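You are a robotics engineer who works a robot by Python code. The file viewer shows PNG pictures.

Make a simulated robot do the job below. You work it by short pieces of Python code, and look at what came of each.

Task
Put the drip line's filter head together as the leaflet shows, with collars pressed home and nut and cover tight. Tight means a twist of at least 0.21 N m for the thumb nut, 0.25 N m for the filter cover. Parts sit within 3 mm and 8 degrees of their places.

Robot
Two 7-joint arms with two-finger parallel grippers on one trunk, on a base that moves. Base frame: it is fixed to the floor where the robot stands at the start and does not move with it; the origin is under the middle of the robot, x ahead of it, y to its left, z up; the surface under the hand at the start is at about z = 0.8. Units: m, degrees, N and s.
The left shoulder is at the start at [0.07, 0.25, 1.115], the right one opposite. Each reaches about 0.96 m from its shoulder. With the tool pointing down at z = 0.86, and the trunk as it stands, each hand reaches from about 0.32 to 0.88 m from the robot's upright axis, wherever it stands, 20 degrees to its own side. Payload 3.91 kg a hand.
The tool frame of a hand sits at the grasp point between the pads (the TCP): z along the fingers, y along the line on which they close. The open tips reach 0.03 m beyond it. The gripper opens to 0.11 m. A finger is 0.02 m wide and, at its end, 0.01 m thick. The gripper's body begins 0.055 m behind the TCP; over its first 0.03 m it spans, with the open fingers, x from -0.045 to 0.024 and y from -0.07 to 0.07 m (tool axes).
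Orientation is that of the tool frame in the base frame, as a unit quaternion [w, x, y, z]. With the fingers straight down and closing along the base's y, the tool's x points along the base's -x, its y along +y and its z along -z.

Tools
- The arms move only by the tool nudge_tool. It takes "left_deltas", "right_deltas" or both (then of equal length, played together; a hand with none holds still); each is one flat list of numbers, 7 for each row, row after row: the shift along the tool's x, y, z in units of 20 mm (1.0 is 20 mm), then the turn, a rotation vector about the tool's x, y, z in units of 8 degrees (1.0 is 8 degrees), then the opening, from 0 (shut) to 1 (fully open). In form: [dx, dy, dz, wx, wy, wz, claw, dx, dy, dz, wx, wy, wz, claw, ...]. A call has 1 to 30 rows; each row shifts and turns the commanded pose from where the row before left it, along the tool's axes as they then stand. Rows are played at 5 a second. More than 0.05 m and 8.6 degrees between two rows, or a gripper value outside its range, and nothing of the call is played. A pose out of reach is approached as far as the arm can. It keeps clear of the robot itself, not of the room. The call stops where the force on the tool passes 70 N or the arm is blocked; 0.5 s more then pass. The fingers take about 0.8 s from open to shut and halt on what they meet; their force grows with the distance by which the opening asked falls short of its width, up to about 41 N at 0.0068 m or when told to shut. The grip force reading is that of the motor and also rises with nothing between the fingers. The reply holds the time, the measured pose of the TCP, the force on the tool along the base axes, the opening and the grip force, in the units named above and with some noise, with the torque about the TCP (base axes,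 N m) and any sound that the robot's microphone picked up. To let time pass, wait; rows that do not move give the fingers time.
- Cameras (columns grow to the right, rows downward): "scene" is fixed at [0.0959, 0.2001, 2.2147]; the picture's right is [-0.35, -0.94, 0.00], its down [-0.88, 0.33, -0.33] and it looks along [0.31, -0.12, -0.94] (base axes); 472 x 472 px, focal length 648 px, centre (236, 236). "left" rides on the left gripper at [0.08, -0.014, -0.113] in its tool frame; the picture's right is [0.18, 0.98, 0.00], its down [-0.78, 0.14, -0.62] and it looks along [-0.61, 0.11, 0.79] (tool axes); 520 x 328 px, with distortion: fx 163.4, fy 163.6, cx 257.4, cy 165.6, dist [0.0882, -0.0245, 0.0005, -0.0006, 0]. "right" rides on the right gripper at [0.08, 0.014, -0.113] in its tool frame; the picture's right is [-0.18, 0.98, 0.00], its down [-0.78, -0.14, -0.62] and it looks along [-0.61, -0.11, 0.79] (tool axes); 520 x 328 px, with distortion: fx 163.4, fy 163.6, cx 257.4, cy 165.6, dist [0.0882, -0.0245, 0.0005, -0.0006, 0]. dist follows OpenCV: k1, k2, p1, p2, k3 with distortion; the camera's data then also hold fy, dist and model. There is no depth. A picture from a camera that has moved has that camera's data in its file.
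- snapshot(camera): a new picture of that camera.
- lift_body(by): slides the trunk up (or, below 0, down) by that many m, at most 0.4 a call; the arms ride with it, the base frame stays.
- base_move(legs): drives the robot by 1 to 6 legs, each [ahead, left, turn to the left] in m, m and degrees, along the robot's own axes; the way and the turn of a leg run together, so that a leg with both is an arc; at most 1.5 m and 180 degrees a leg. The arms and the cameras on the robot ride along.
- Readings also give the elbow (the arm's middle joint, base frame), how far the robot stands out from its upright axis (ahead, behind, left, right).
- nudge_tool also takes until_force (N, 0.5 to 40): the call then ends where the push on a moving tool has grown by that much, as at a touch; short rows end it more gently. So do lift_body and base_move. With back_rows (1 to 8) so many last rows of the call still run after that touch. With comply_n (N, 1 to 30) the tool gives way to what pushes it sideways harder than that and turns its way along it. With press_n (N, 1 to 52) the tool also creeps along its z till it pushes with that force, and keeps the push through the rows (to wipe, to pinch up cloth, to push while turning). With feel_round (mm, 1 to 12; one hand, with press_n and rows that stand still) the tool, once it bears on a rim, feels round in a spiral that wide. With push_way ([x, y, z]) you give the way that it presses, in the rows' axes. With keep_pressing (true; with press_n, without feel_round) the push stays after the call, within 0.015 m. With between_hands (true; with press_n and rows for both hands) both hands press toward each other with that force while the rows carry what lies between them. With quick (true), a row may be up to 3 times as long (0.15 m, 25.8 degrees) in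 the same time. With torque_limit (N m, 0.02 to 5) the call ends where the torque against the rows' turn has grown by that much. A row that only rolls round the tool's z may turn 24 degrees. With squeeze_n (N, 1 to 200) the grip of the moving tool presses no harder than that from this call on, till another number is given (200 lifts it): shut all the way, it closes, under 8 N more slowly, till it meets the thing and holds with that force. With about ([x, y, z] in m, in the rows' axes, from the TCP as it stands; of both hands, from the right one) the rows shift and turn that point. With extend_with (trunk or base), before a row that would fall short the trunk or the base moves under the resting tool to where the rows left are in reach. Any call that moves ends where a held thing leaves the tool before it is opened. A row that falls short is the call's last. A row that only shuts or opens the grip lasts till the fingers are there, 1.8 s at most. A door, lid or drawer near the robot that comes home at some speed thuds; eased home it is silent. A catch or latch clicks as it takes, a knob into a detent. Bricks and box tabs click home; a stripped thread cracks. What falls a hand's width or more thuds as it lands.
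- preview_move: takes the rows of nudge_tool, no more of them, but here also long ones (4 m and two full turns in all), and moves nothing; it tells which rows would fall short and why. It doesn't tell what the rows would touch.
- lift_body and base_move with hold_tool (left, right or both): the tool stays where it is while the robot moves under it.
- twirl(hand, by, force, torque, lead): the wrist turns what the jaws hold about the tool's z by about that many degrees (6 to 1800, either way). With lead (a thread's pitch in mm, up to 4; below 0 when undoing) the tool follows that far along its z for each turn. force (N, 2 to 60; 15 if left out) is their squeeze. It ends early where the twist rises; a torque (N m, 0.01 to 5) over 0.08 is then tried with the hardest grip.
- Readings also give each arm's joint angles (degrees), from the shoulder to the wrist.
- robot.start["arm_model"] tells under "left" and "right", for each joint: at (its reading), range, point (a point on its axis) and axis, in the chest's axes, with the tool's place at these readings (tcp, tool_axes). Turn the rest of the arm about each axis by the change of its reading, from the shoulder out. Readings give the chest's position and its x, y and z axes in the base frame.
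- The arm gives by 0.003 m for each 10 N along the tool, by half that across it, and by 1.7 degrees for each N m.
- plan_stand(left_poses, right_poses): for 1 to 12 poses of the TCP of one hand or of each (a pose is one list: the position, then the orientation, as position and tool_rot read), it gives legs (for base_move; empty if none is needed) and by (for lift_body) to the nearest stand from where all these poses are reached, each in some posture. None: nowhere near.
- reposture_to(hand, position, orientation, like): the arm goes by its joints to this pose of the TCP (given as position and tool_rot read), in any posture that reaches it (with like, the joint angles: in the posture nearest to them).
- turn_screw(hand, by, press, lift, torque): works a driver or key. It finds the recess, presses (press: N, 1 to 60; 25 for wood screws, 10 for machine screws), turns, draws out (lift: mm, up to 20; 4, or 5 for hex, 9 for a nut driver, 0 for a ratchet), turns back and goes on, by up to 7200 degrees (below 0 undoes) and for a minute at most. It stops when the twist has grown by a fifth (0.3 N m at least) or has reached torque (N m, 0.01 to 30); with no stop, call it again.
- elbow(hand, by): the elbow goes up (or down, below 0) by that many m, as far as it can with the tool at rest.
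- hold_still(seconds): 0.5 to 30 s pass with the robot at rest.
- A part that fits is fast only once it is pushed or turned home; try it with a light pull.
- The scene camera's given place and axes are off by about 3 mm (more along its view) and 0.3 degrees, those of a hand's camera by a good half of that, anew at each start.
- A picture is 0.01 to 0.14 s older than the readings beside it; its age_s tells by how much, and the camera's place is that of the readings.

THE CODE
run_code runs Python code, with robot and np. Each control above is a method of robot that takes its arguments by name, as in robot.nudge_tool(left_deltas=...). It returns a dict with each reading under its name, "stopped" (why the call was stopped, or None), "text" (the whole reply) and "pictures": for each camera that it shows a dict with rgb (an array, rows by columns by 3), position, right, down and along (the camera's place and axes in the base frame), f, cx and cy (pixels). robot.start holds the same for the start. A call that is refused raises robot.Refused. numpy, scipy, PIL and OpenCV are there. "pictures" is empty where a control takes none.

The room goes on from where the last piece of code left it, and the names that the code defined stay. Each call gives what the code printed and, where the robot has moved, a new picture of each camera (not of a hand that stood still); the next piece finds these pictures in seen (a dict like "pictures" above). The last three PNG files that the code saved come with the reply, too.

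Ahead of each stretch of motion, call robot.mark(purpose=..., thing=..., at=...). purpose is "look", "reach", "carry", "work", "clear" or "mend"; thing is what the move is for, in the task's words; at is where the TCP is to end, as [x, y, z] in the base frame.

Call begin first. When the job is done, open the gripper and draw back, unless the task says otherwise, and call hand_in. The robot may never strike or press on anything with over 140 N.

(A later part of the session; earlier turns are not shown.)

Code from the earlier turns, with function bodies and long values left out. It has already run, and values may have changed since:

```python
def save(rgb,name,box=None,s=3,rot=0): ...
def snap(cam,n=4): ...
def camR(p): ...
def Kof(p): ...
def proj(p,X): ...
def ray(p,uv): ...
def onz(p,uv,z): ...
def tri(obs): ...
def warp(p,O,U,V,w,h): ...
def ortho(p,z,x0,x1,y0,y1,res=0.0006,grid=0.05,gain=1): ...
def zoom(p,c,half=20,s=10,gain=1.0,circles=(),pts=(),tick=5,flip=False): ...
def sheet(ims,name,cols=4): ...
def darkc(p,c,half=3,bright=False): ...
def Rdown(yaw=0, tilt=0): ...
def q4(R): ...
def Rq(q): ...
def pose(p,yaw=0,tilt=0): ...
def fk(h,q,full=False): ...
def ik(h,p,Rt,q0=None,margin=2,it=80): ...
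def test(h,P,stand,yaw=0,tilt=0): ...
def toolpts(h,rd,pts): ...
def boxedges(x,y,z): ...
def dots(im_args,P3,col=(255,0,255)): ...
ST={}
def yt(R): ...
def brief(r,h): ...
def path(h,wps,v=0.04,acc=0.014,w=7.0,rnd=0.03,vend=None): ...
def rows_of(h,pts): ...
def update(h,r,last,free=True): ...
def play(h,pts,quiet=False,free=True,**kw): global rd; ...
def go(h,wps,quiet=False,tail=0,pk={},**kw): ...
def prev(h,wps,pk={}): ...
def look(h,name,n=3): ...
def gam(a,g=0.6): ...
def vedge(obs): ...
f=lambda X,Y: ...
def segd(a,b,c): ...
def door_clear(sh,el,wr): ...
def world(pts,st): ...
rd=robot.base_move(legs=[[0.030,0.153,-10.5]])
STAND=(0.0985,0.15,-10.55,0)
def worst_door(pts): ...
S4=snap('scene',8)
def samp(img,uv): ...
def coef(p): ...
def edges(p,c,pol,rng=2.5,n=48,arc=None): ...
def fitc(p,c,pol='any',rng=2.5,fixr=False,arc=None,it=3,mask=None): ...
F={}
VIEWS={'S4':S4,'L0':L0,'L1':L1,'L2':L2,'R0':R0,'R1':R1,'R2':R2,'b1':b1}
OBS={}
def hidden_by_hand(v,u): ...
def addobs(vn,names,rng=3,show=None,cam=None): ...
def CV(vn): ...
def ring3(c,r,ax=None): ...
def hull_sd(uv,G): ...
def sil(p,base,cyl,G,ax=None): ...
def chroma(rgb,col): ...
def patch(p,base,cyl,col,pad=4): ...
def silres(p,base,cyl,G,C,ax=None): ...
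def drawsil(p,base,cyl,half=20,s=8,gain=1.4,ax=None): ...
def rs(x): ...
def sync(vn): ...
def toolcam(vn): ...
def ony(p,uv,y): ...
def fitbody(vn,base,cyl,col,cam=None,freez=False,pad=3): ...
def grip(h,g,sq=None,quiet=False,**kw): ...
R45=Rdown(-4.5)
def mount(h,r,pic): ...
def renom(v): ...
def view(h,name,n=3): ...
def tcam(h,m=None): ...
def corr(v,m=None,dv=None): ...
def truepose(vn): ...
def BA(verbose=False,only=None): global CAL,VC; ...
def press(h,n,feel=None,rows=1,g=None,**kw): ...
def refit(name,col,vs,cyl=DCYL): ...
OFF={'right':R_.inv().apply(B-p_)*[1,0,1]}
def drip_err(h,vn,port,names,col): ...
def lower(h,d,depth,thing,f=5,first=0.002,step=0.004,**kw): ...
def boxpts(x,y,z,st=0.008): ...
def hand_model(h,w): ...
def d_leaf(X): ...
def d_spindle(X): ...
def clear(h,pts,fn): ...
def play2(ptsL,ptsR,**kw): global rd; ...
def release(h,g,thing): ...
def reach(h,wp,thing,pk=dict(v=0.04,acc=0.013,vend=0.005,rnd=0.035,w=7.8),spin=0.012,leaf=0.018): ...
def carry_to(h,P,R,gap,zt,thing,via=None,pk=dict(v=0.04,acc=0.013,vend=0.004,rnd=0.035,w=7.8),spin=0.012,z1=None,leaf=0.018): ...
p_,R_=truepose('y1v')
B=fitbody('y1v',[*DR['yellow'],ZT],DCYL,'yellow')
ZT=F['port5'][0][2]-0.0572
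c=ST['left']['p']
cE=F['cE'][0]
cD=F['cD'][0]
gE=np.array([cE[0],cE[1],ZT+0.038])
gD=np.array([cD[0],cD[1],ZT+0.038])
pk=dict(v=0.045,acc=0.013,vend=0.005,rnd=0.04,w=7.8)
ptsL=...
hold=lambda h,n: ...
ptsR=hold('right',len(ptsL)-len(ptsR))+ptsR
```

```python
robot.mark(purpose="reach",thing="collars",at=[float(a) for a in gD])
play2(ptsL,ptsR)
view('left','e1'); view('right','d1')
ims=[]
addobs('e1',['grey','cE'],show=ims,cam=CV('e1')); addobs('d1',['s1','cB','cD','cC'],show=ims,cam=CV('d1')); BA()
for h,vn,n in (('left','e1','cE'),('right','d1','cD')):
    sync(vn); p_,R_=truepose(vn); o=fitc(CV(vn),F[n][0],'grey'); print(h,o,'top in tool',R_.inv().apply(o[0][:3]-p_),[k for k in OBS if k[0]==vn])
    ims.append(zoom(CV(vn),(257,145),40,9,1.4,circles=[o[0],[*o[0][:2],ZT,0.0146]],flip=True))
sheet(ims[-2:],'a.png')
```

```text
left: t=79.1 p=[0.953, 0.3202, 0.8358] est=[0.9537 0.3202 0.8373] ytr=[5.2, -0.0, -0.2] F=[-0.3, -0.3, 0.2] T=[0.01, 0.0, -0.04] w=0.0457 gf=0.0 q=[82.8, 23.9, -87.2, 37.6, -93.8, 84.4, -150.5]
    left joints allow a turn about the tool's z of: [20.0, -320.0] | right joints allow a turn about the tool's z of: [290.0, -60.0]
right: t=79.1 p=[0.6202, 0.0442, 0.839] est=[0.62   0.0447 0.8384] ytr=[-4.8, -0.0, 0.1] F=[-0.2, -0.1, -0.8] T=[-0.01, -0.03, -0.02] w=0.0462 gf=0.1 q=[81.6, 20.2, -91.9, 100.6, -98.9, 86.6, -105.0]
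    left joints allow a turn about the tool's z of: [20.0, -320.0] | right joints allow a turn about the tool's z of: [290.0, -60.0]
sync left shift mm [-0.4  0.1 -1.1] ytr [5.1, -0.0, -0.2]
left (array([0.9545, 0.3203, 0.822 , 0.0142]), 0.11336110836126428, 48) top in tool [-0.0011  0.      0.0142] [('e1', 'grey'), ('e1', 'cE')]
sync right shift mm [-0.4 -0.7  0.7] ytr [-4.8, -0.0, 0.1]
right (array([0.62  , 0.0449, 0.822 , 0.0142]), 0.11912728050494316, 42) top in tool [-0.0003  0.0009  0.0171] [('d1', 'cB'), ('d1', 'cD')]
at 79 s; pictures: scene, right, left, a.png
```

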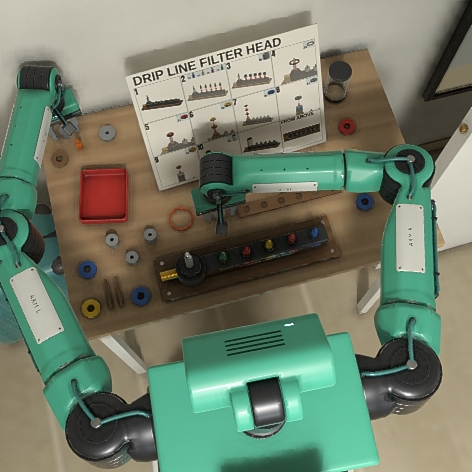

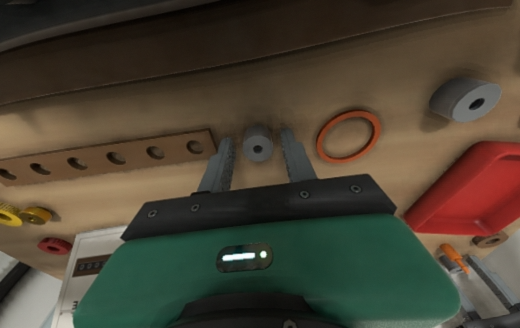

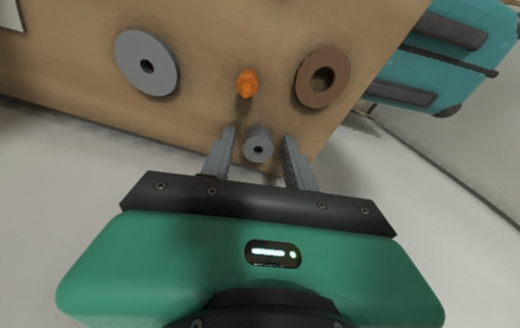

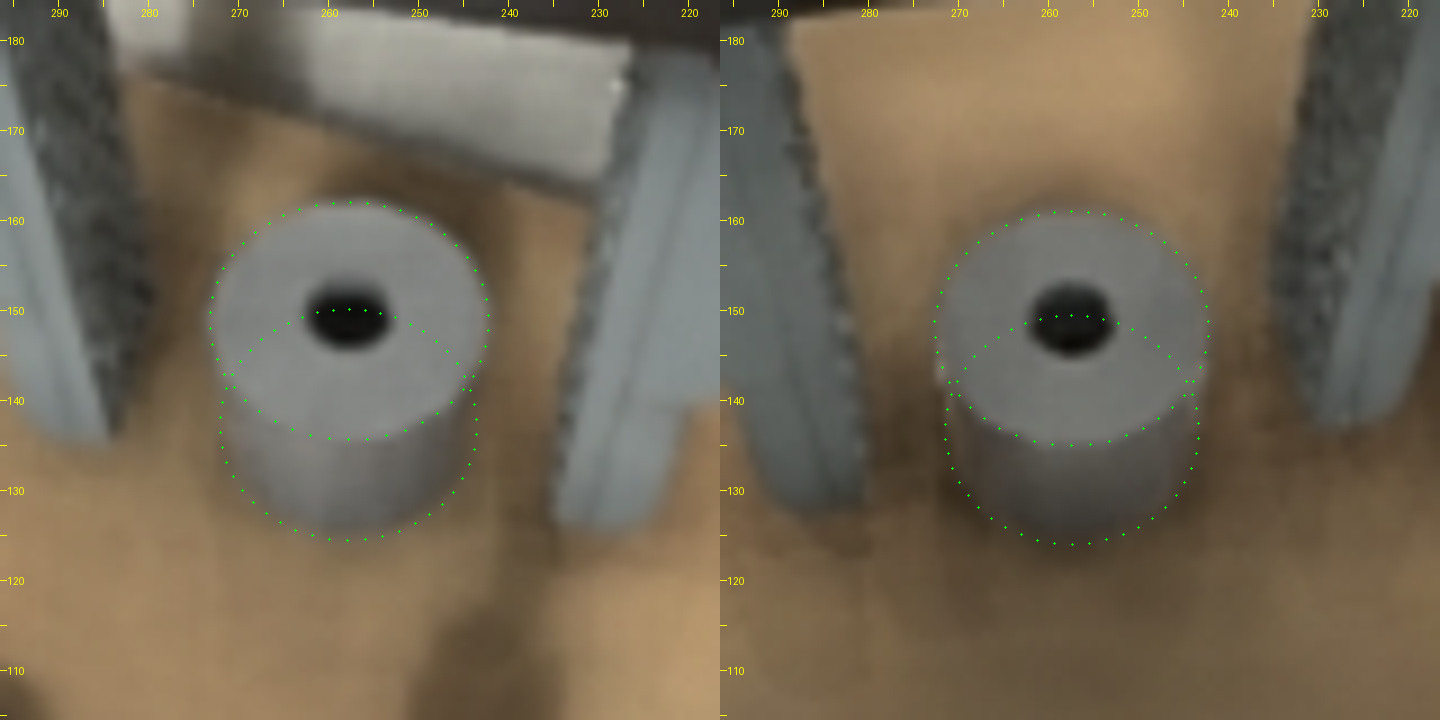

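```python
HC=0.0222
for h,vn,n in (('left','e1','cE'),('right','d1','cD')):
    p_,R_=truepose(vn); OFF[h]=R_.inv().apply(np.array([*F[n][0][:2],ZT])-p_)*[1,0,1]
robot.mark(purpose="reach",thing="collars",at=[float(a) for a in ST['right']['p']])
play2([(ST['left']['p'],ST['left']['R'],0.0)],[(ST['right']['p'],ST['right']['R'],0.0)],squeeze_n=200)
assert all(0.023<rd[h+'_gripper_width']<0.031 for h in ('left','right'))
tgt=np.array([*F['port5'][0][:2],0.871])-R45.apply(OFF['right']); c=ST['right']['p']; cl=ST['left']['p']
pk=dict(v=0.04,acc=0.013,vend=0.004,rnd=0.03,w=7.8)
ptsR=path('right',[([c[0],c[1],0.92],R45,None),([0.56,-0.08,0.945],None,None),([tgt[0],tgt[1],0.947],None,None),(tgt,None,None)],**pk)
ptsL=path('left',[([cl[0],cl[1],0.92],None,None),([0.68,0.29,0.94],R45,None)],**pk)
print(clear('right',[(a,b,0.028) for a,b,_ in ptsR],d_spindle),worst_door(ptsR),clear('left',ptsL,d_leaf))
robot.mark(purpose="carry",thing="collar",at=[float(a) for a in tgt])
play2(ptsL,ptsR)
view('right','d2')
def collar_err(h,vn,port,names):
    addobs(vn,names,cam=CV(vn)); BA(); sync(vn); q=CV(vn); p_,R_=truepose(vn); B0=p_+R_.apply(OFF[h]); T0=B0+[0,0,HC]
    a=np.degrees(np.arctan2(*(q['position']-B0)[1::-1]))
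    o1=fitc(q,[*T0,0.0142],'bright',rng=1.5,fixr=True,arc=(a-50,a+50)); o2=fitc(q,[*T0,0.0142],'any',rng=1.5,fixr=True,arc=(a+140,a+220)); oh=fitc(q,[*T0,0.0043],'any',rng=1.5)
    P=F[port][0]; o3=fitc(q,[P[0],P[1],P[2]-0.0117,0.011],'any',rng=1.5,fixr=True,arc=(a-50,a+50))
    print([k[1] for k in OBS if k[0]==vn],'top',T0,'\n near',o1,'\n far',o2,'\n hole',oh,'\n boss foot',o3,np.array(P))
    sheet([zoom(q,B0,30,12,1.8,circles=[[*T0,0.0142],[*B0,0.0142],[P[0],P[1],P[2]-0.0117,0.011]],flip=True),zoom(q,B0,30,12,1.8,flip=True)],'a.png')
    e=np.array(P[:3])-B0; print('port-collar',e); return e
e=collar_err('right','d2','port5',['s1','s2','s3','s4','b1','cB','cC','y1','nut'])
```

```text
left: t=80.0 p=[0.9533, 0.3201, 0.836] est=[0.9534 0.3202 0.8362] ytr=[5.2, -0.1, -0.2] F=[0.0, -0.2, -0.3] T=[0.01, 0.01, -0.02] w=0.0271 gf=41.0 q=[82.8, 23.7, -87.2, 37.2, -93.8, 84.5, -150.7]
    left_mean force: [-0.07, -0.01, 0.18] | right_mean force: [0.06, 0.17, 0.16] | left joints allow a turn about the tool's z of: [20.0, -320.0] | right joints allow a turn about the tool's z of: [290.0, -60.0]
right: t=80.0 p=[0.6204, 0.0443, 0.8392] est=[0.6198 0.0441 0.8391] ytr=[-4.6, 0.0, 0.0] F=[0.0, 0.2, 0.0] T=[0.01, -0.01, 0.0] w=0.0276 gf=41.5 q=[81.6, 20.2, -91.9, 100.5, -98.8, 86.7, -105.4]
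    left_mean force: [-0.07, -0.01, 0.18] | right_mean force: [0.06, 0.17, 0.16] | left joints allow a turn about the tool's z of: [20.0, -320.0] | right joints allow a turn about the tool's z of: [290.0, -60.0]
{'body': 0.094, 'fing': 0.116, 'wrist': 0.106, 'cam': 0.062, 'j6': 0.11} 0.159 {'body': 0.09, 'fing': 0.121, 'wrist': 0.117, 'cam': 0.124, 'j6': 0.107}
left: t=83.7 p=[0.6797, 0.2916, 0.9404] est=[0.6799 0.2905 0.9401] ytr=[-4.2, 0.0, -0.1] F=[0.7, 0.2, 0.0] T=[0.0, -0.02, -0.03] w=0.0271 gf=41.1 q=[86.6, 51.9, -84.1, 110.7, -90.9, 93.6, -115.0]
    left joints allow a turn about the tool's z of: [50.0, -280.0] | right joints allow a turn about the tool's z of: [280.0, -60.0]
right: t=83.7 p=[0.486, -0.1324, 0.909] est=[ 0.4854 -0.1312  0.9097] ytr=[-4.6, -0.0, 0.1] F=[0.5, 0.0, -0.1] T=[0.01, -0.02, -0.05] w=0.0276 gf=40.8 q=[82.8, 53.5, -85.7, 130.1, -94.3, 91.6, -109.8]
    left joints allow a turn about the tool's z of: [50.0, -280.0] | right joints allow a turn about the tool's z of: [280.0, -60.0]
sync right shift mm [ 0.8 -0.6 -1.4] ytr [-4.5, -0.0, 0.1]
['s4'] top [ 0.4865 -0.1318  0.8914] 
 near (array([ 0.4862, -0.1315,  0.8914,  0.0142]), 0.10287184186424823, 20) 
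 far (array([ 0.4864, -0.1317,  0.8914,  0.0142]), 0.12019080787473199, 48) 
 hole (array([ 0.4866, -0.1315,  0.8914,  0.0043]), 0.09278387124042914, 41) 
 boss foot (array([ 0.4856, -0.1309,  0.8455,  0.011 ]), 0.2047844392898326, 41) [ 0.4854 -0.1306  0.8572  0.0075]
port-collar [-0.0011  0.0011 -0.012 ]
at 84 s; pictures: scene, right, left, a.png
```

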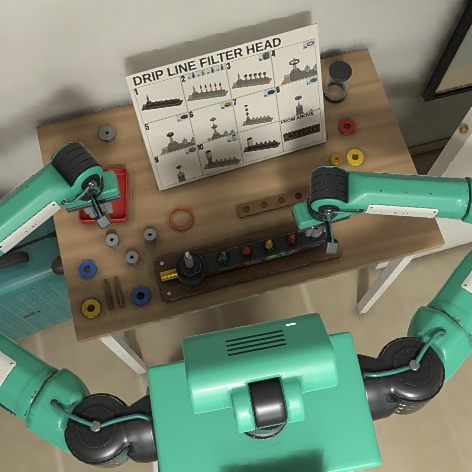

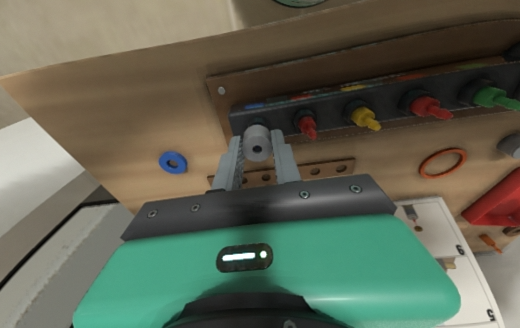

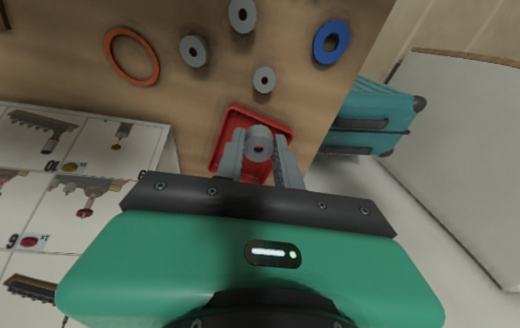

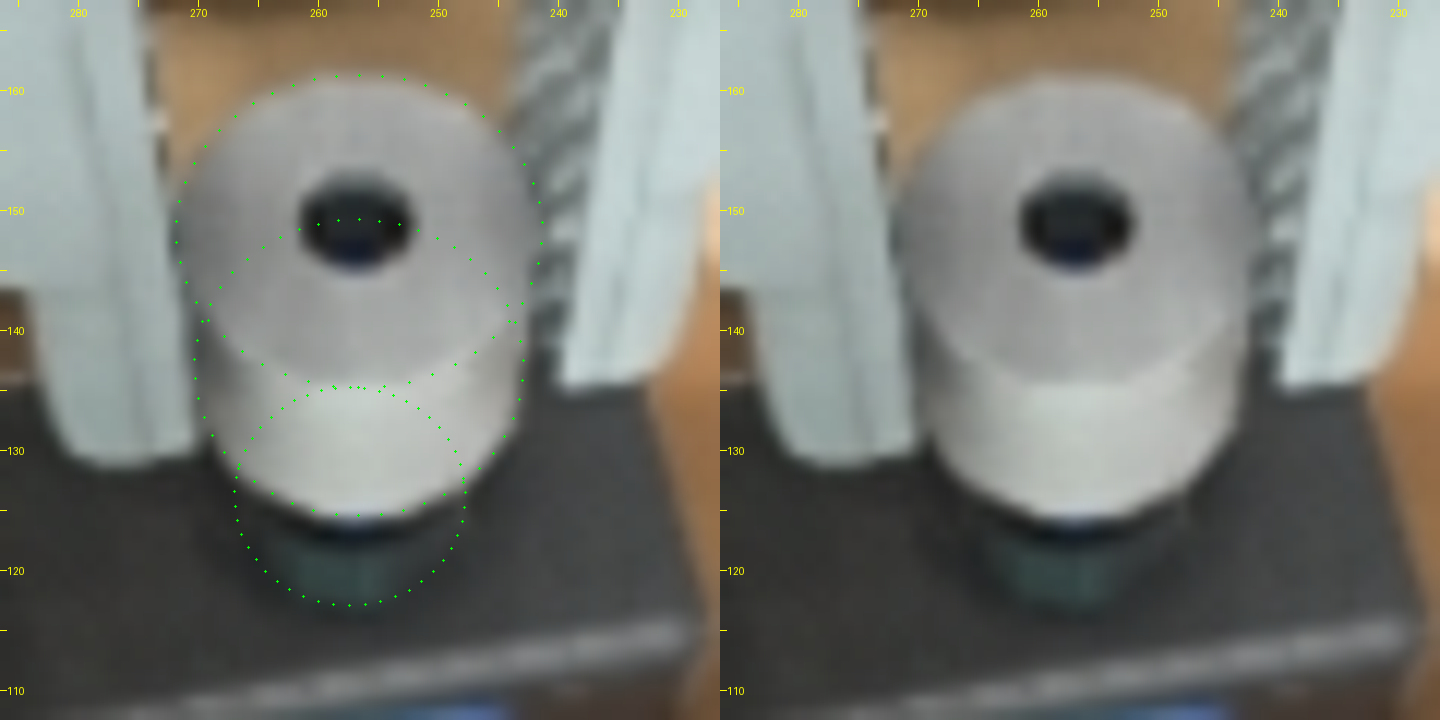

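```python
lower('right',[-0.001,0.001],0.026,"collar",first=0.0005,step=0.003,f=6)
view('right','d3'); addobs('d3',['s4','b1','cB'],cam=CV('d3')); BA(); sync('d3')
print('bottom at',ST['right']['p']+ST['right']['R'].apply(OFF['right']),F['port5'][0])
sheet([zoom(VIEWS['d3'],(257,135),40,9,1.8,flip=True)],'a.png')
```

```text
right: t=86.4 p=[0.4845, -0.1322, 0.8891] est=[ 0.4845 -0.1322  0.8891] ytr=[-4.6, 0.1, 0.0] F=[-0.2, -1.6, 3.9] T=[-0.04, 0.02, 0.02] w=0.0276 gf=40.8 q=[80.6, 53.4, -86.9, 129.9, -97.3, 90.2, -109.7]
    right joints allow a turn about the tool's z of: [280.0, -60.0] | heard: snap | stopped in row 10 (right hand): the force on the tool changed by as much as was asked; the commanded pose now lies on the row's line, as far along as the tool got
went down 0.0192
sync right shift mm [0.1 1.3 0.1] ytr [-4.5, 0.1, 0.0]
bottom at [ 0.4849 -0.1309  0.8501] [0.48539338303102575, -0.13064475277050527, 0.8572380237560367, 0.0075]
at 86 s; pictures: scene, right, a.png
```

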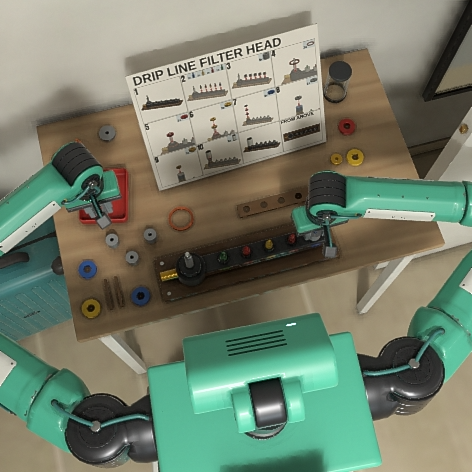

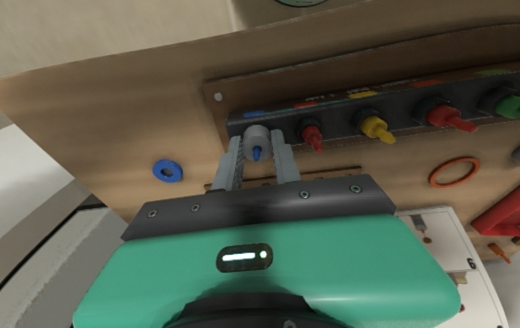

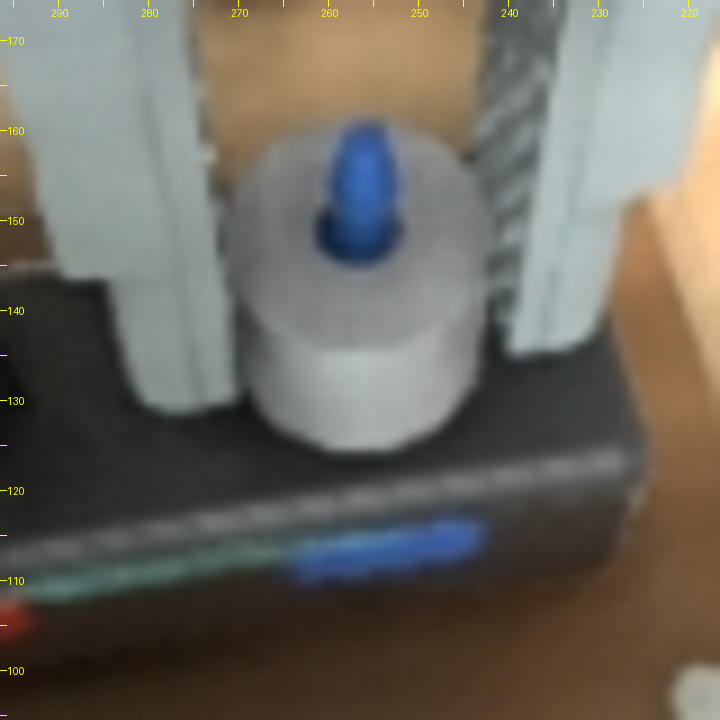

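```python
robot.mark(purpose="work",thing="collar",at=[float(a) for a in ST['right']['p']])
press('right',20,rows=4)
view('right','d4'); addobs('d4',['s4','b1','cB'],cam=CV('d4')); BA(); sync('d4')
print('bottom at',ST['right']['p']+ST['right']['R'].apply(OFF['right']),F['port5'][0])
sheet([zoom(VIEWS['d3'],(257,135),40,9,1.8,flip=True),zoom(VIEWS['d4'],(257,135),40,9,1.8,flip=True)],'a.png')
```

```text
right: t=87.3 p=[0.4844, -0.1321, 0.8892] est=[ 0.4844 -0.1321  0.8892] ytr=[-4.5, 0.0, -0.2] F=[-1.8, -2.7, 20.9] T=[-0.09, 0.11, 0.03] w=0.0276 gf=41.3 q=[80.5, 53.3, -86.9, 129.8, -97.4, 90.3, -109.9]
    left_mean force: [0.04, 0.03, -0.21] | right_mean force: [-1.03, -2.67, 16.59] | right joints allow a turn about the tool's z of: [280.0, -60.0]
sync right shift mm [0.3 1.3 0.1] ytr [-4.4, 0.1, -0.2]
bottom at [ 0.485  -0.1309  0.8502] [0.48540422451967646, -0.13067103087336698, 0.8572416817572807, 0.0075]
at 87 s; pictures: scene, a.png
```

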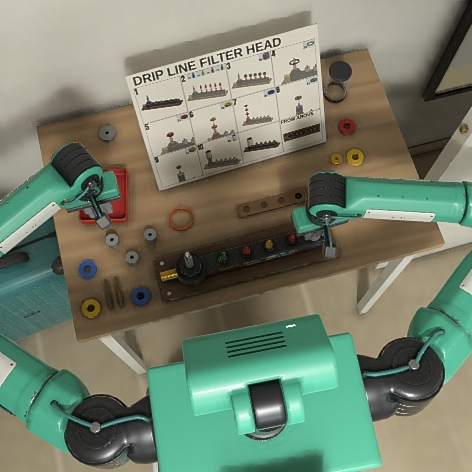

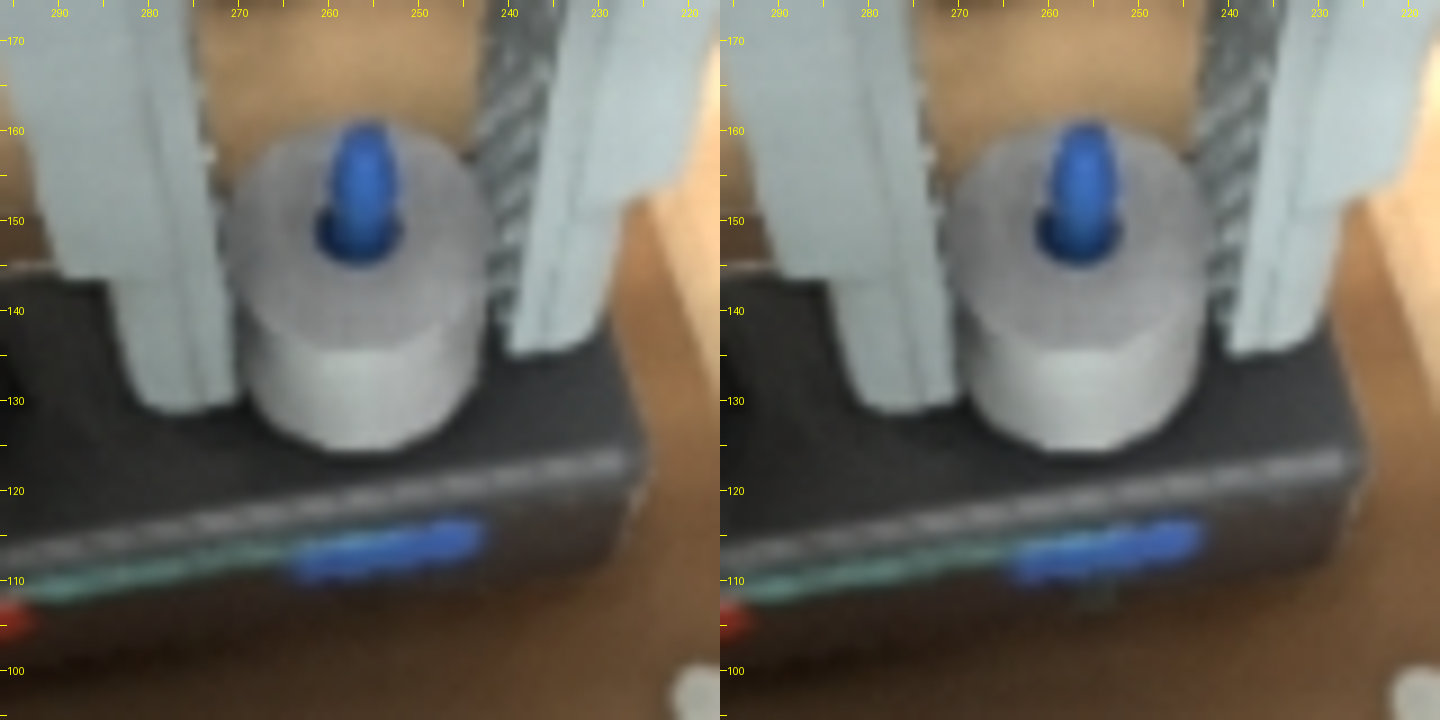

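```python
c=ST['right']['p']
robot.mark(purpose="work",thing="collar",at=[float(a) for a in c+[0,0,0.002]])
play('right',[(c+[0,0,0.002],ST['right']['R'],0.0)]*4,free=False)
view('right','d5')
q=CV('d4'); P=F['port5'][0]
for zt in (0.882,0.884,0.886,0.888): print(zt,proj(q,[P[0]+0.002,P[1],zt]))
sheet([zoom(VIEWS['d4'],(257,135),40,9,1.8,flip=True),zoom(VIEWS['d5'],(257,135),40,9,1.8,flip=True)],'a.png')
```

```text
right: t=88.2 p=[0.4845, -0.1321, 0.8892] est=[ 0.4845 -0.1321  0.8892] ytr=[-4.5, -0.1, -0.2] F=[-1.5, -3.1, 14.7] T=[-0.14, 0.06, 0.04] w=0.0276 gf=41.0 q=[80.5, 53.3, -86.8, 129.8, -97.4, 90.4, -109.9]
    left_mean force: [0.02, -0.04, -0.1] | right_mean force: [-1.37, -2.26, 14.74] | right joints allow a turn about the tool's z of: [280.0, -60.0]
0.882 [257.3415 156.8285]
0.884 [257.3378 158.1267]
0.886 [257.3341 159.4531]
0.888 [257.3303 160.8088]
at 88 s; pictures: scene, a.png
```

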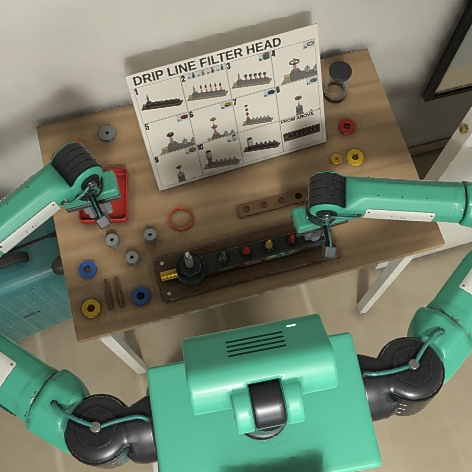

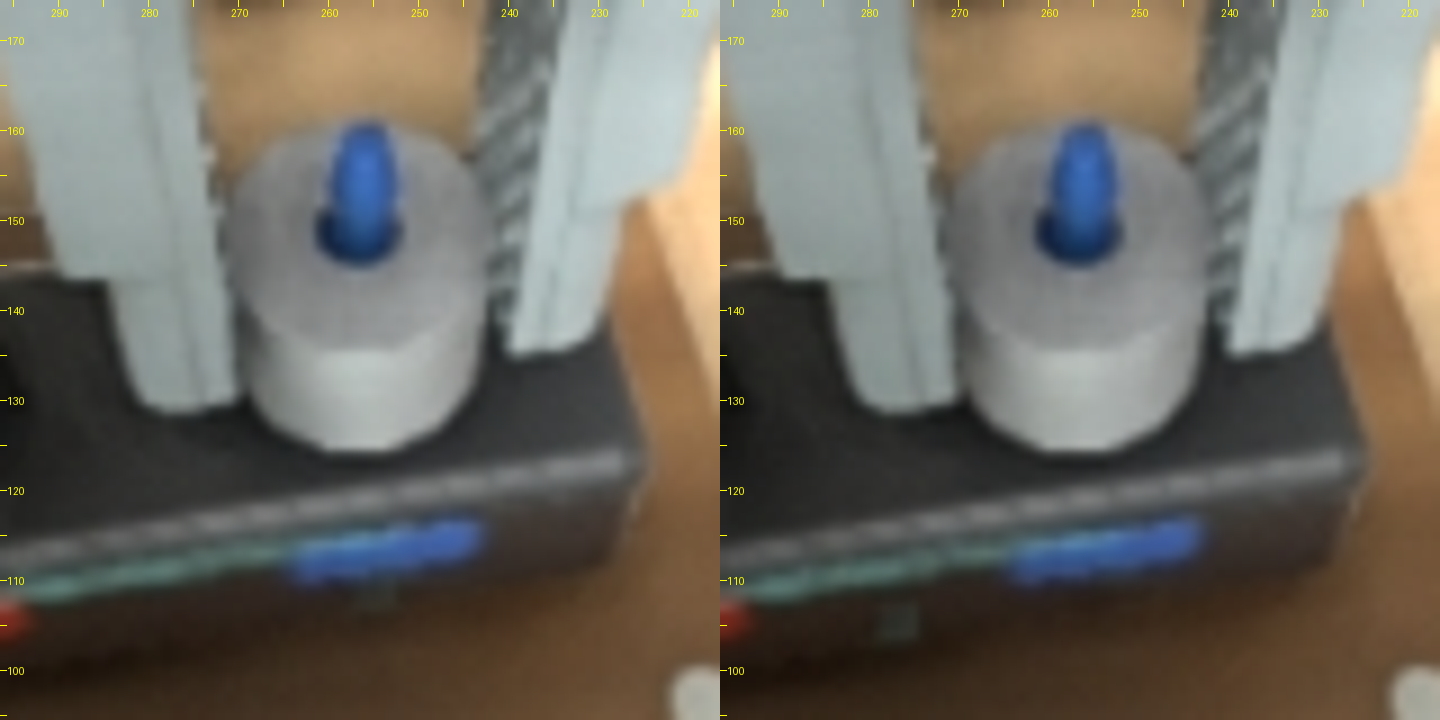

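```python
c=ST['right']['p']
play('right',[(c+[0,0,0.0035],ST['right']['R'],0.0)]+[(c+[0,0,0.0065],ST['right']['R'],0.0)]*3,free=False)
```

```text
right: t=89.1 p=[0.4845, -0.1321, 0.8892] est=[ 0.4845 -0.1321  0.8892] ytr=[-4.5, -0.1, -0.3] F=[-1.1, 0.0, -4.0] T=[-0.2, 0.0, 0.01] w=0.0276 gf=40.7 q=[80.6, 53.3, -86.7, 130.0, -97.3, 90.6, -109.6]
    left_mean force: [-0.77, 0.14, 0.18] | right_mean force: [-0.42, 0.03, -3.77] | right joints allow a turn about the tool's z of: [280.0, -60.0]
at 89 s; pictures: scene
```

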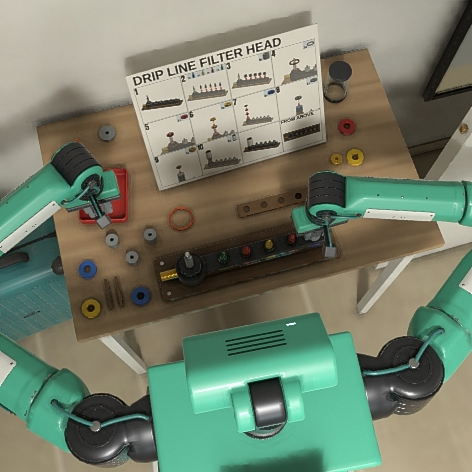

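```python
ST['right']['p']=ST['right']['p']+[0.0003,0.0013,0.0013]
ims=[]
o=fitc(CV('S0') if False else corr(dict(S4,cam='scene')),[0.7255,-0.3245,0.807,0.0205],'red'); print('red disc',o)
S4c=corr(dict(S4,cam='scene'))
ct,r_=tri([(S4c,(339.8,70.8)),(CV('R0'),(206.3,179.6))]); print('cover top',ct,r_)
print(fitc(S4c,[*ct,0.027],'dark'),fitc(CV('R0'),[*ct,0.027],'dark',arc=(-30,200)),onz(S4c,(334.8,92.3),0.8))
for nm,P,w in (('red',[0.7255,-0.3245,0.832],0.058),('cover',[ct[0],ct[1],ct[2]+0.005],0.075)):
    for yaw in (20,0,-20,-35,-50,-65,-80,-95,-120):
        R_=Rdown(yaw); q,e,_=test('right',P,STAND,yaw)
        print(nm,yaw,clear('right',[(np.array(P)+[0,0,z],R_,w) for z in (0,0.02,0.04)],d_leaf),np.round(q[3:]),round(e,3))
```

```text
red disc (array([ 0.7263, -0.3251,  0.807 ,  0.0212]), 0.158564116025968, 41)
cover top [ 0.8265 -0.3382  0.8956] [array([0.32, 0.04]), array([0.29, 0.06])]
(array([ 0.8269, -0.3377,  0.8956,  0.0279]), 0.16498640803887968, 46) (array([ 0.8268, -0.3393,  0.8956,  0.0293]), 0.1383008622769652, 43) [ 0.8269 -0.3397  0.8   ]
red 20 {'body': -0.001, 'fing': 0.009, 'wrist': 0.038, 'cam': 0.106, 'j6': 0.044} [  78.  -94.   78. -170.] 0.071
red 0 {'body': -0.002, 'fing': 0.009, 'wrist': 0.038, 'cam': 0.1, 'j6': 0.044} [  71.  -91.   80. -162.] 0.0
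red -20 {'body': 0.004, 'fing': 0.008, 'wrist': 0.038, 'cam': 0.092, 'j6': 0.044} [  71.  -92.   81. -142.] 0.0
red -35 {'body': 0.003, 'fing': 0.011, 'wrist': 0.038, 'cam': 0.084, 'j6': 0.044} [  71.  -92.   81. -127.] 0.0
red -50 {'body': 0.0, 'fing': 0.016, 'wrist': 0.038, 'cam': 0.07, 'j6': 0.044} [  71.  -92.   81. -112.] 0.0
red -65 {'body': 0.009, 'fing': 0.024, 'wrist': 0.038, 'cam': 0.052, 'j6': 0.044} [ 71. -92.  81. -97.] 0.0
red -80 {'body': 0.021, 'fing': 0.035, 'wrist': 0.038, 'cam': 0.031, 'j6': 0.044} [ 71. -92.  81. -82.] 0.0
red -95 {'body': 0.034, 'fing': 0.046, 'wrist': 0.038, 'cam': 0.011, 'j6': 0.044} [ 71. -93.  81. -67.] 0.0
red -120 {'body': 0.036, 'fing': 0.03, 'wrist': 0.038, 'cam': -0.002, 'j6': 0.044} [ 71. -93.  81. -42.] 0.0
cover 20 {'body': -0.001, 'fing': 0.011, 'wrist': 0.026, 'cam': 0.079, 'j6': 0.015} [  62.  -93.   81. -170.] 0.162
cover 0 {'body': 0.007, 'fing': 0.011, 'wrist': 0.026, 'cam': 0.069, 'j6': 0.015} [  47.  -84.   83. -170.] 0.04
cover -20 {'body': 0.004, 'fing': 0.017, 'wrist': 0.026, 'cam': 0.048, 'j6': 0.015} [  37.  -88.   87. -159.] 0.0
cover -35 {'body': 0.004, 'fing': 0.03, 'wrist': 0.026, 'cam': 0.033, 'j6': 0.015} [  37.  -88.   87. -144.] 0.0
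cover -50 {'body': 0.01, 'fing': 0.042, 'wrist': 0.026, 'cam': 0.017, 'j6': 0.015} [  37.  -88.   87. -129.] 0.0
cover -65 {'body': 0.024, 'fing': 0.051, 'wrist': 0.026, 'cam': -0.001, 'j6': 0.015} [  37.  -88.   87. -114.] 0.0
cover -80 {'body': 0.036, 'fing': 0.061, 'wrist': 0.026, 'cam': -0.002, 'j6': 0.015} [ 37. -88.  87. -99.] 0.0
cover -95 {'body': 0.04, 'fing': 0.051, 'wrist': 0.026, 'cam': -0.002, 'j6': 0.015} [ 37. -88.  87. -84.] 0.0
cover -120 {'body': 0.018, 'fing': 0.03, 'wrist': 0.026, 'cam': 0.004, 'j6': 0.015} [ 37. -88.  87. -59.] 0.0
at 89 s; pictures: none, as the robot has not moved
```

```python
release('right',0.04,"collar")
c=ST['right']['p']; cl=ST['left']['p']; RRD=Rdown(-82)
pk=dict(v=0.04,acc=0.013,vend=0.004,rnd=0.03,w=7.8)
ptsR=path('right',[([c[0],c[1],0.94],None,None),([0.62,-0.31,0.93],Rdown(-60),0.058),([0.715,-0.328,0.885],RRD,None)],**pk)
tgt=np.array([*F['port4'][0][:2],0.871])-R45.apply(OFF['left'])
ptsL=path('left',[([0.60,0.06,0.947],None,None),([tgt[0],tgt[1],0.947],R45,None),(tgt,None,None)],**pk)
ptsL=hold('left',4)+ptsL; n=max(len(ptsL),len(ptsR))
print(clear('right',ptsR,d_leaf),worst_door(ptsR),clear('left',[(a,b,0.028) for a,b,_ in ptsL],d_spindle),[round(float(np.linalg.norm((ptsL[min(i,len(ptsL)-1)][0]-ptsR[min(i,len(ptsR)-1)][0])[:2])),2) for i in range(n)])
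assert worst_door(ptsR)>0.1 and min(clear('right',ptsR,d_leaf).values())>0.018
robot.mark(purpose="carry",thing="collar",at=[float(a) for a in tgt])
play2(ptsL,ptsR)
view('left','e2'); view('right','rr1')
e=collar_err('left','e2','port4',['s1','s2','s3','s4','b1','b3','cB','cC','cA','y1'])
```

```text
{'body': 0.028, 'fing': 0.036, 'wrist': 0.068, 'cam': 0.064, 'j6': 0.076} 0.106 {'body': 0.085, 'fing': 0.087, 'wrist': 0.13, 'cam': 0.1, 'j6': 0.155} [0.46, 0.46, 0.47, 0.49, 0.49, 0.49, 0.47, 0.46, 0.44, 0.42, 0.4, 0.38, 0.37, 0.35, 0.34, 0.34, 0.34, 0.34, 0.34]
left: t=94.6 p=[0.4899, -0.0778, 0.9088] est=[ 0.4895 -0.0784  0.9077] ytr=[-4.2, 0.0, -0.1] F=[0.1, 0.5, -0.5] T=[-0.02, -0.04, 0.01] w=0.0271 gf=41.4 q=[87.4, -1.7, -88.8, 98.8, -92.7, 91.5, -73.3]
    left joints allow a turn about the tool's z of: [90.0, -250.0] | right joints allow a turn about the tool's z of: [250.0, -90.0]
right: t=94.6 p=[0.7148, -0.3262, 0.8841] est=[ 0.7149 -0.3274  0.8847] ytr=[-81.7, -0.3, 0.0] F=[-0.2, -0.9, -0.8] T=[0.0, -0.03, 0.03] w=0.0576 gf=0.1 q=[83.6, 46.0, -83.9, 76.7, -94.6, 90.2, -78.2]
    left joints allow a turn about the tool's z of: [90.0, -250.0] | right joints allow a turn about the tool's z of: [250.0, -90.0]
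sync left shift mm [0.4 0.6 0.5] ytr [-4.3, 0.0, -0.1]
['s2', 's4', 'b1', 'b3', 'cB', 'cC', 'cA', 'y1'] top [ 0.491  -0.0779  0.8942] 
 near (array([ 0.4895, -0.077 ,  0.8942,  0.0142]), 0.13175609975568453, 13) 
 far (array([ 0.4902, -0.0773,  0.8942,  0.0142]), 0.22481145709542716, 43) 
 hole (array([ 0.4903, -0.0776,  0.8942,  0.0042]), 0.10565264678077788, 40) 
 boss foot (array([ 0.4905, -0.0787,  0.8456,  0.011 ]), 0.15939971750979506, 48) [ 0.4904 -0.0787  0.8573  0.0075]
port-collar [-0.0006 -0.0008 -0.0148]
at 95 s; pictures: scene, right, left, a.png
```

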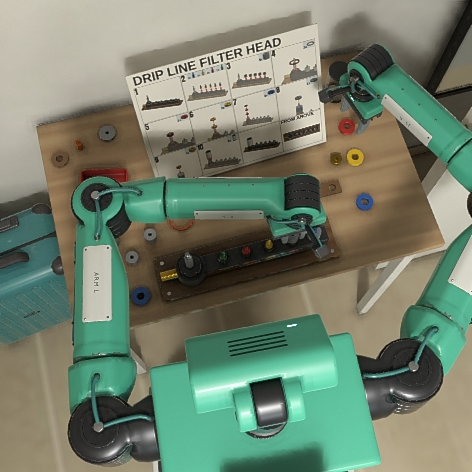

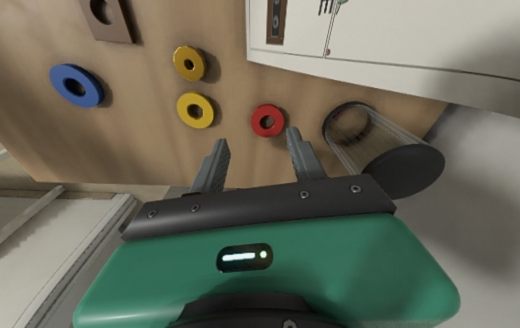

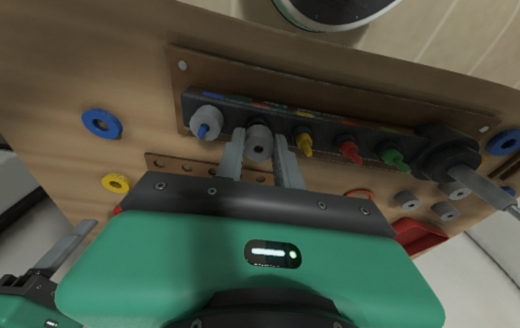

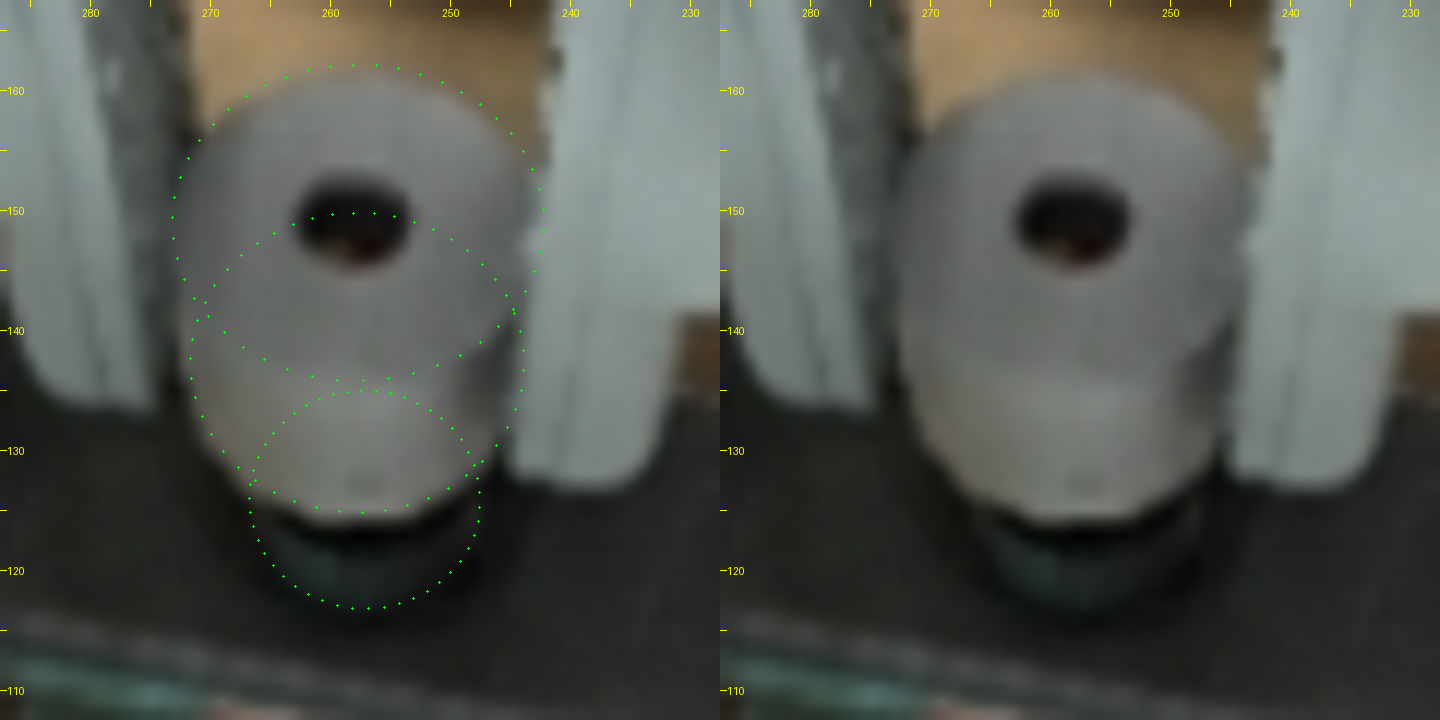

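```python
def seat(h,d,vn,port,names):
    B0=ST[h]['p']+ST[h]['R'].apply(OFF[h])
    r=lower(h,d,B0[2]-0.8502+0.005,"collar",first=0.0005,step=0.003,f=10)
    view(h,vn); addobs(vn,names,cam=CV(vn)); BA(); sync(vn)
    B0=ST[h]['p']+ST[h]['R'].apply(OFF[h]); print('bottom at',B0,np.array(F[port][0]))
    sheet([zoom(VIEWS[vn],(257,135),(110,45),6,1.8,flip=True)],'a.png')
    return 'snap' in r['text'] and B0[2]<0.8525
NAMES=['s1','s2','s3','s4','b1','b3','cB','cC','cA','y1']
print(seat('left',[0.0,-0.0012],'e3','port4',NAMES))
```

```text
left: t=97.4 p=[0.4892, -0.078, 0.8868] est=[ 0.4892 -0.078   0.8868] ytr=[-4.2, 0.0, -0.1] F=[0.0, 0.6, 1.4] T=[-0.01, 0.03, -0.03] w=0.0271 gf=41.4 q=[85.8, -1.9, -90.6, 98.4, -94.4, 90.0, -73.4]
    left joints allow a turn about the tool's z of: [90.0, -250.0] | heard: snap | stopped in row 10 (left hand): the force on the tool changed by as much as was asked; the commanded pose now lies on the row's line, as far along as the tool got
went down 0.0214
sync left shift mm [ 0.  -0.9 -0.1] ytr [-4.3, 0.0, -0.1]
bottom at [ 0.4903 -0.079   0.8505] [ 0.4903 -0.0786  0.8573  0.0075]
True
at 97 s; pictures: scene, left, a.png
```

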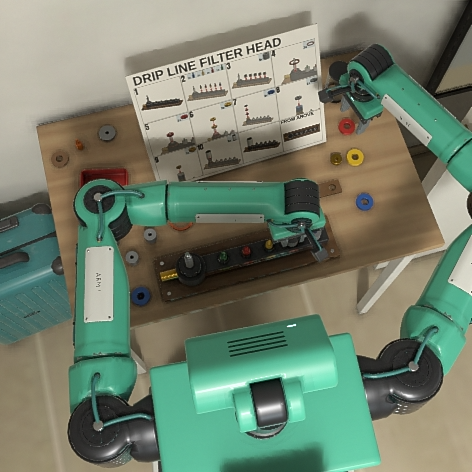

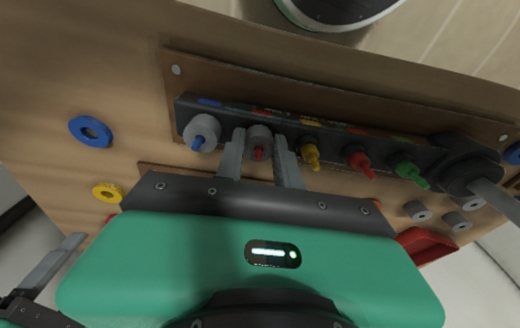

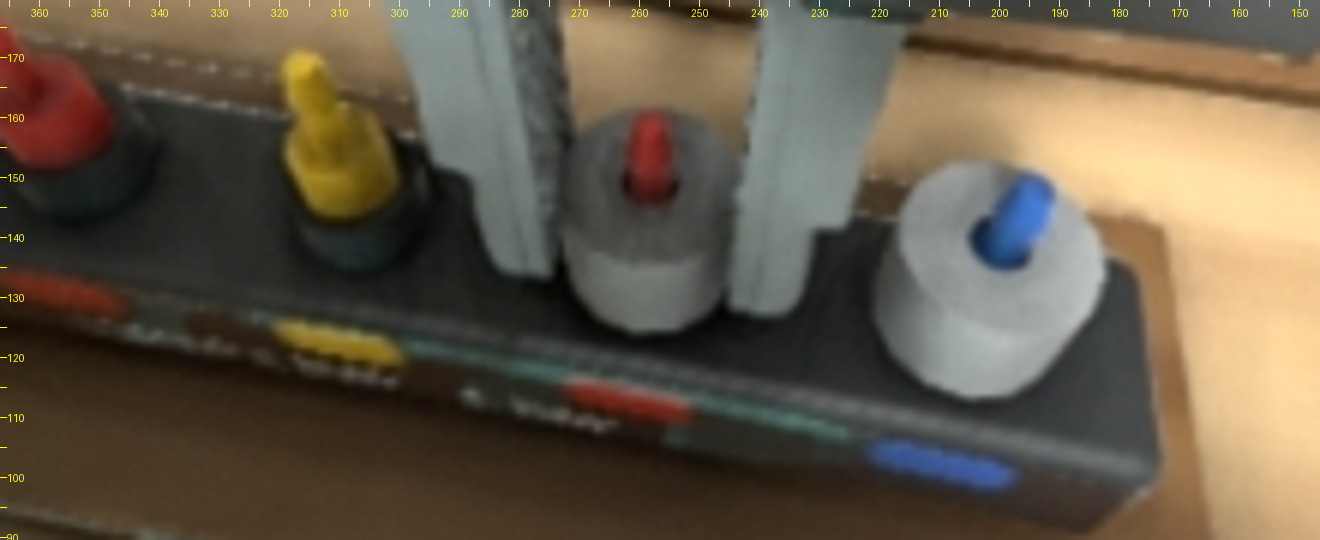

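```python
def fetch_collar(n,vn,yaw,via,names):
    release('left',0.038,"collar")
    c=ST['left']['p']; g=np.array([*F[n][0][:2],ZT+0.0385])
    reach('left',[([c[0],c[1],0.945],None,None)]+via+[([g[0],g[1],0.92],Rdown(yaw),0.044),(g,None,None)],"collar")
    view('left',vn); addobs(vn,names+[n],cam=CV(vn)); BA(); sync(vn)
    p_,R_=truepose(vn); o=fitc(CV(vn),F[n][0],'grey'); off=R_.inv().apply(np.array([*o[0][:2],ZT])-p_); print(o,'bottom in tool',off,[k[1] for k in OBS if k[0]==vn])
    assert abs(off[0])<0.003 and abs(off[1])<0.003 and 0.035<off[2]<0.042
    OFF['left']=off*[1,0,1]
    grip('left',0.0,200,quiet=True); print(rd['left_gripper_width']); assert 0.024<rd['left_gripper_width']<0.031
    if n in NAMES: NAMES.remove(n)
ZT=F['port5'][0][2]-0.0572
fetch_collar('cB','f1',-4.5,[([0.595,0.05,0.95],None,None)],['cA','cC','s1','b2'])
carry_to('left',[*F['port3'][0][:2],0.871],R45,0,0.947,"collar",via=[([0.595,0.07,0.947],None,None)],z1=0.92)
view('left','f2')
e=collar_err('left','f2','port3',NAMES)
```

```text
16 rows; leaflet 0.092 spindle 0.031
left: t=101.5 p=[0.6266, 0.2107, 0.8377] est=[0.6258 0.2108 0.8383] ytr=[-4.4, 0.1, 0.1] F=[-0.1, -0.3, 0.0] T=[0.02, -0.02, 0.0] w=0.0435 gf=0.0 q=[78.9, 42.2, -90.4, 114.3, -101.0, 86.2, -101.2]
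    left joints allow a turn about the tool's z of: [70.0, -280.0]
sync left shift mm [ 0.7  0.2 -0.3] ytr [-4.4, 0.0, 0.1]
(array([0.6254, 0.2109, 0.8222, 0.0143]), 0.13607533913164693, 48) bottom in tool [ 0.0011 -0.0002  0.0379] ['cA', 'cC', 's1', 'b2', 'cB']
0.0262
14 rows; leaflet 0.094 spindle 0.034
left: t=105.5 p=[0.4941, -0.0267, 0.9095] est=[ 0.4956 -0.0269  0.9091] ytr=[-4.9, -0.2, 0.1] F=[0.3, 0.6, 0.0] T=[0.01, -0.01, 0.02] w=0.0262 gf=40.8 q=[87.3, 5.5, -88.9, 106.7, -92.3, 91.4, -73.2]
    left joints allow a turn about the tool's z of: [90.0, -250.0]
sync left shift mm [-0.4  0.7  0.7] ytr [-4.9, -0.2, -0.0]
['s2', 's4', 'b1', 'b3', 'cA', 'y1'] top [ 0.4939 -0.0262  0.8941] 
 near (array([ 0.494 , -0.0258,  0.8941,  0.0142]), 0.17495777885652308, 13) 
 far (array([ 0.4944, -0.0256,  0.8941,  0.0142]), 0.11597315903752489, 48) 
 hole (array([ 0.4942, -0.026 ,  0.8941,  0.0044]), 0.0953639201187808, 45) 
 boss foot (array([ 0.4955, -0.0266,  0.8457,  0.011 ]), 0.08890661311751452, 48) [ 0.4952 -0.0269  0.8574  0.0075]
port-collar [ 0.0013 -0.0008 -0.0146]
at 106 s; pictures: scene, left, a.png
```

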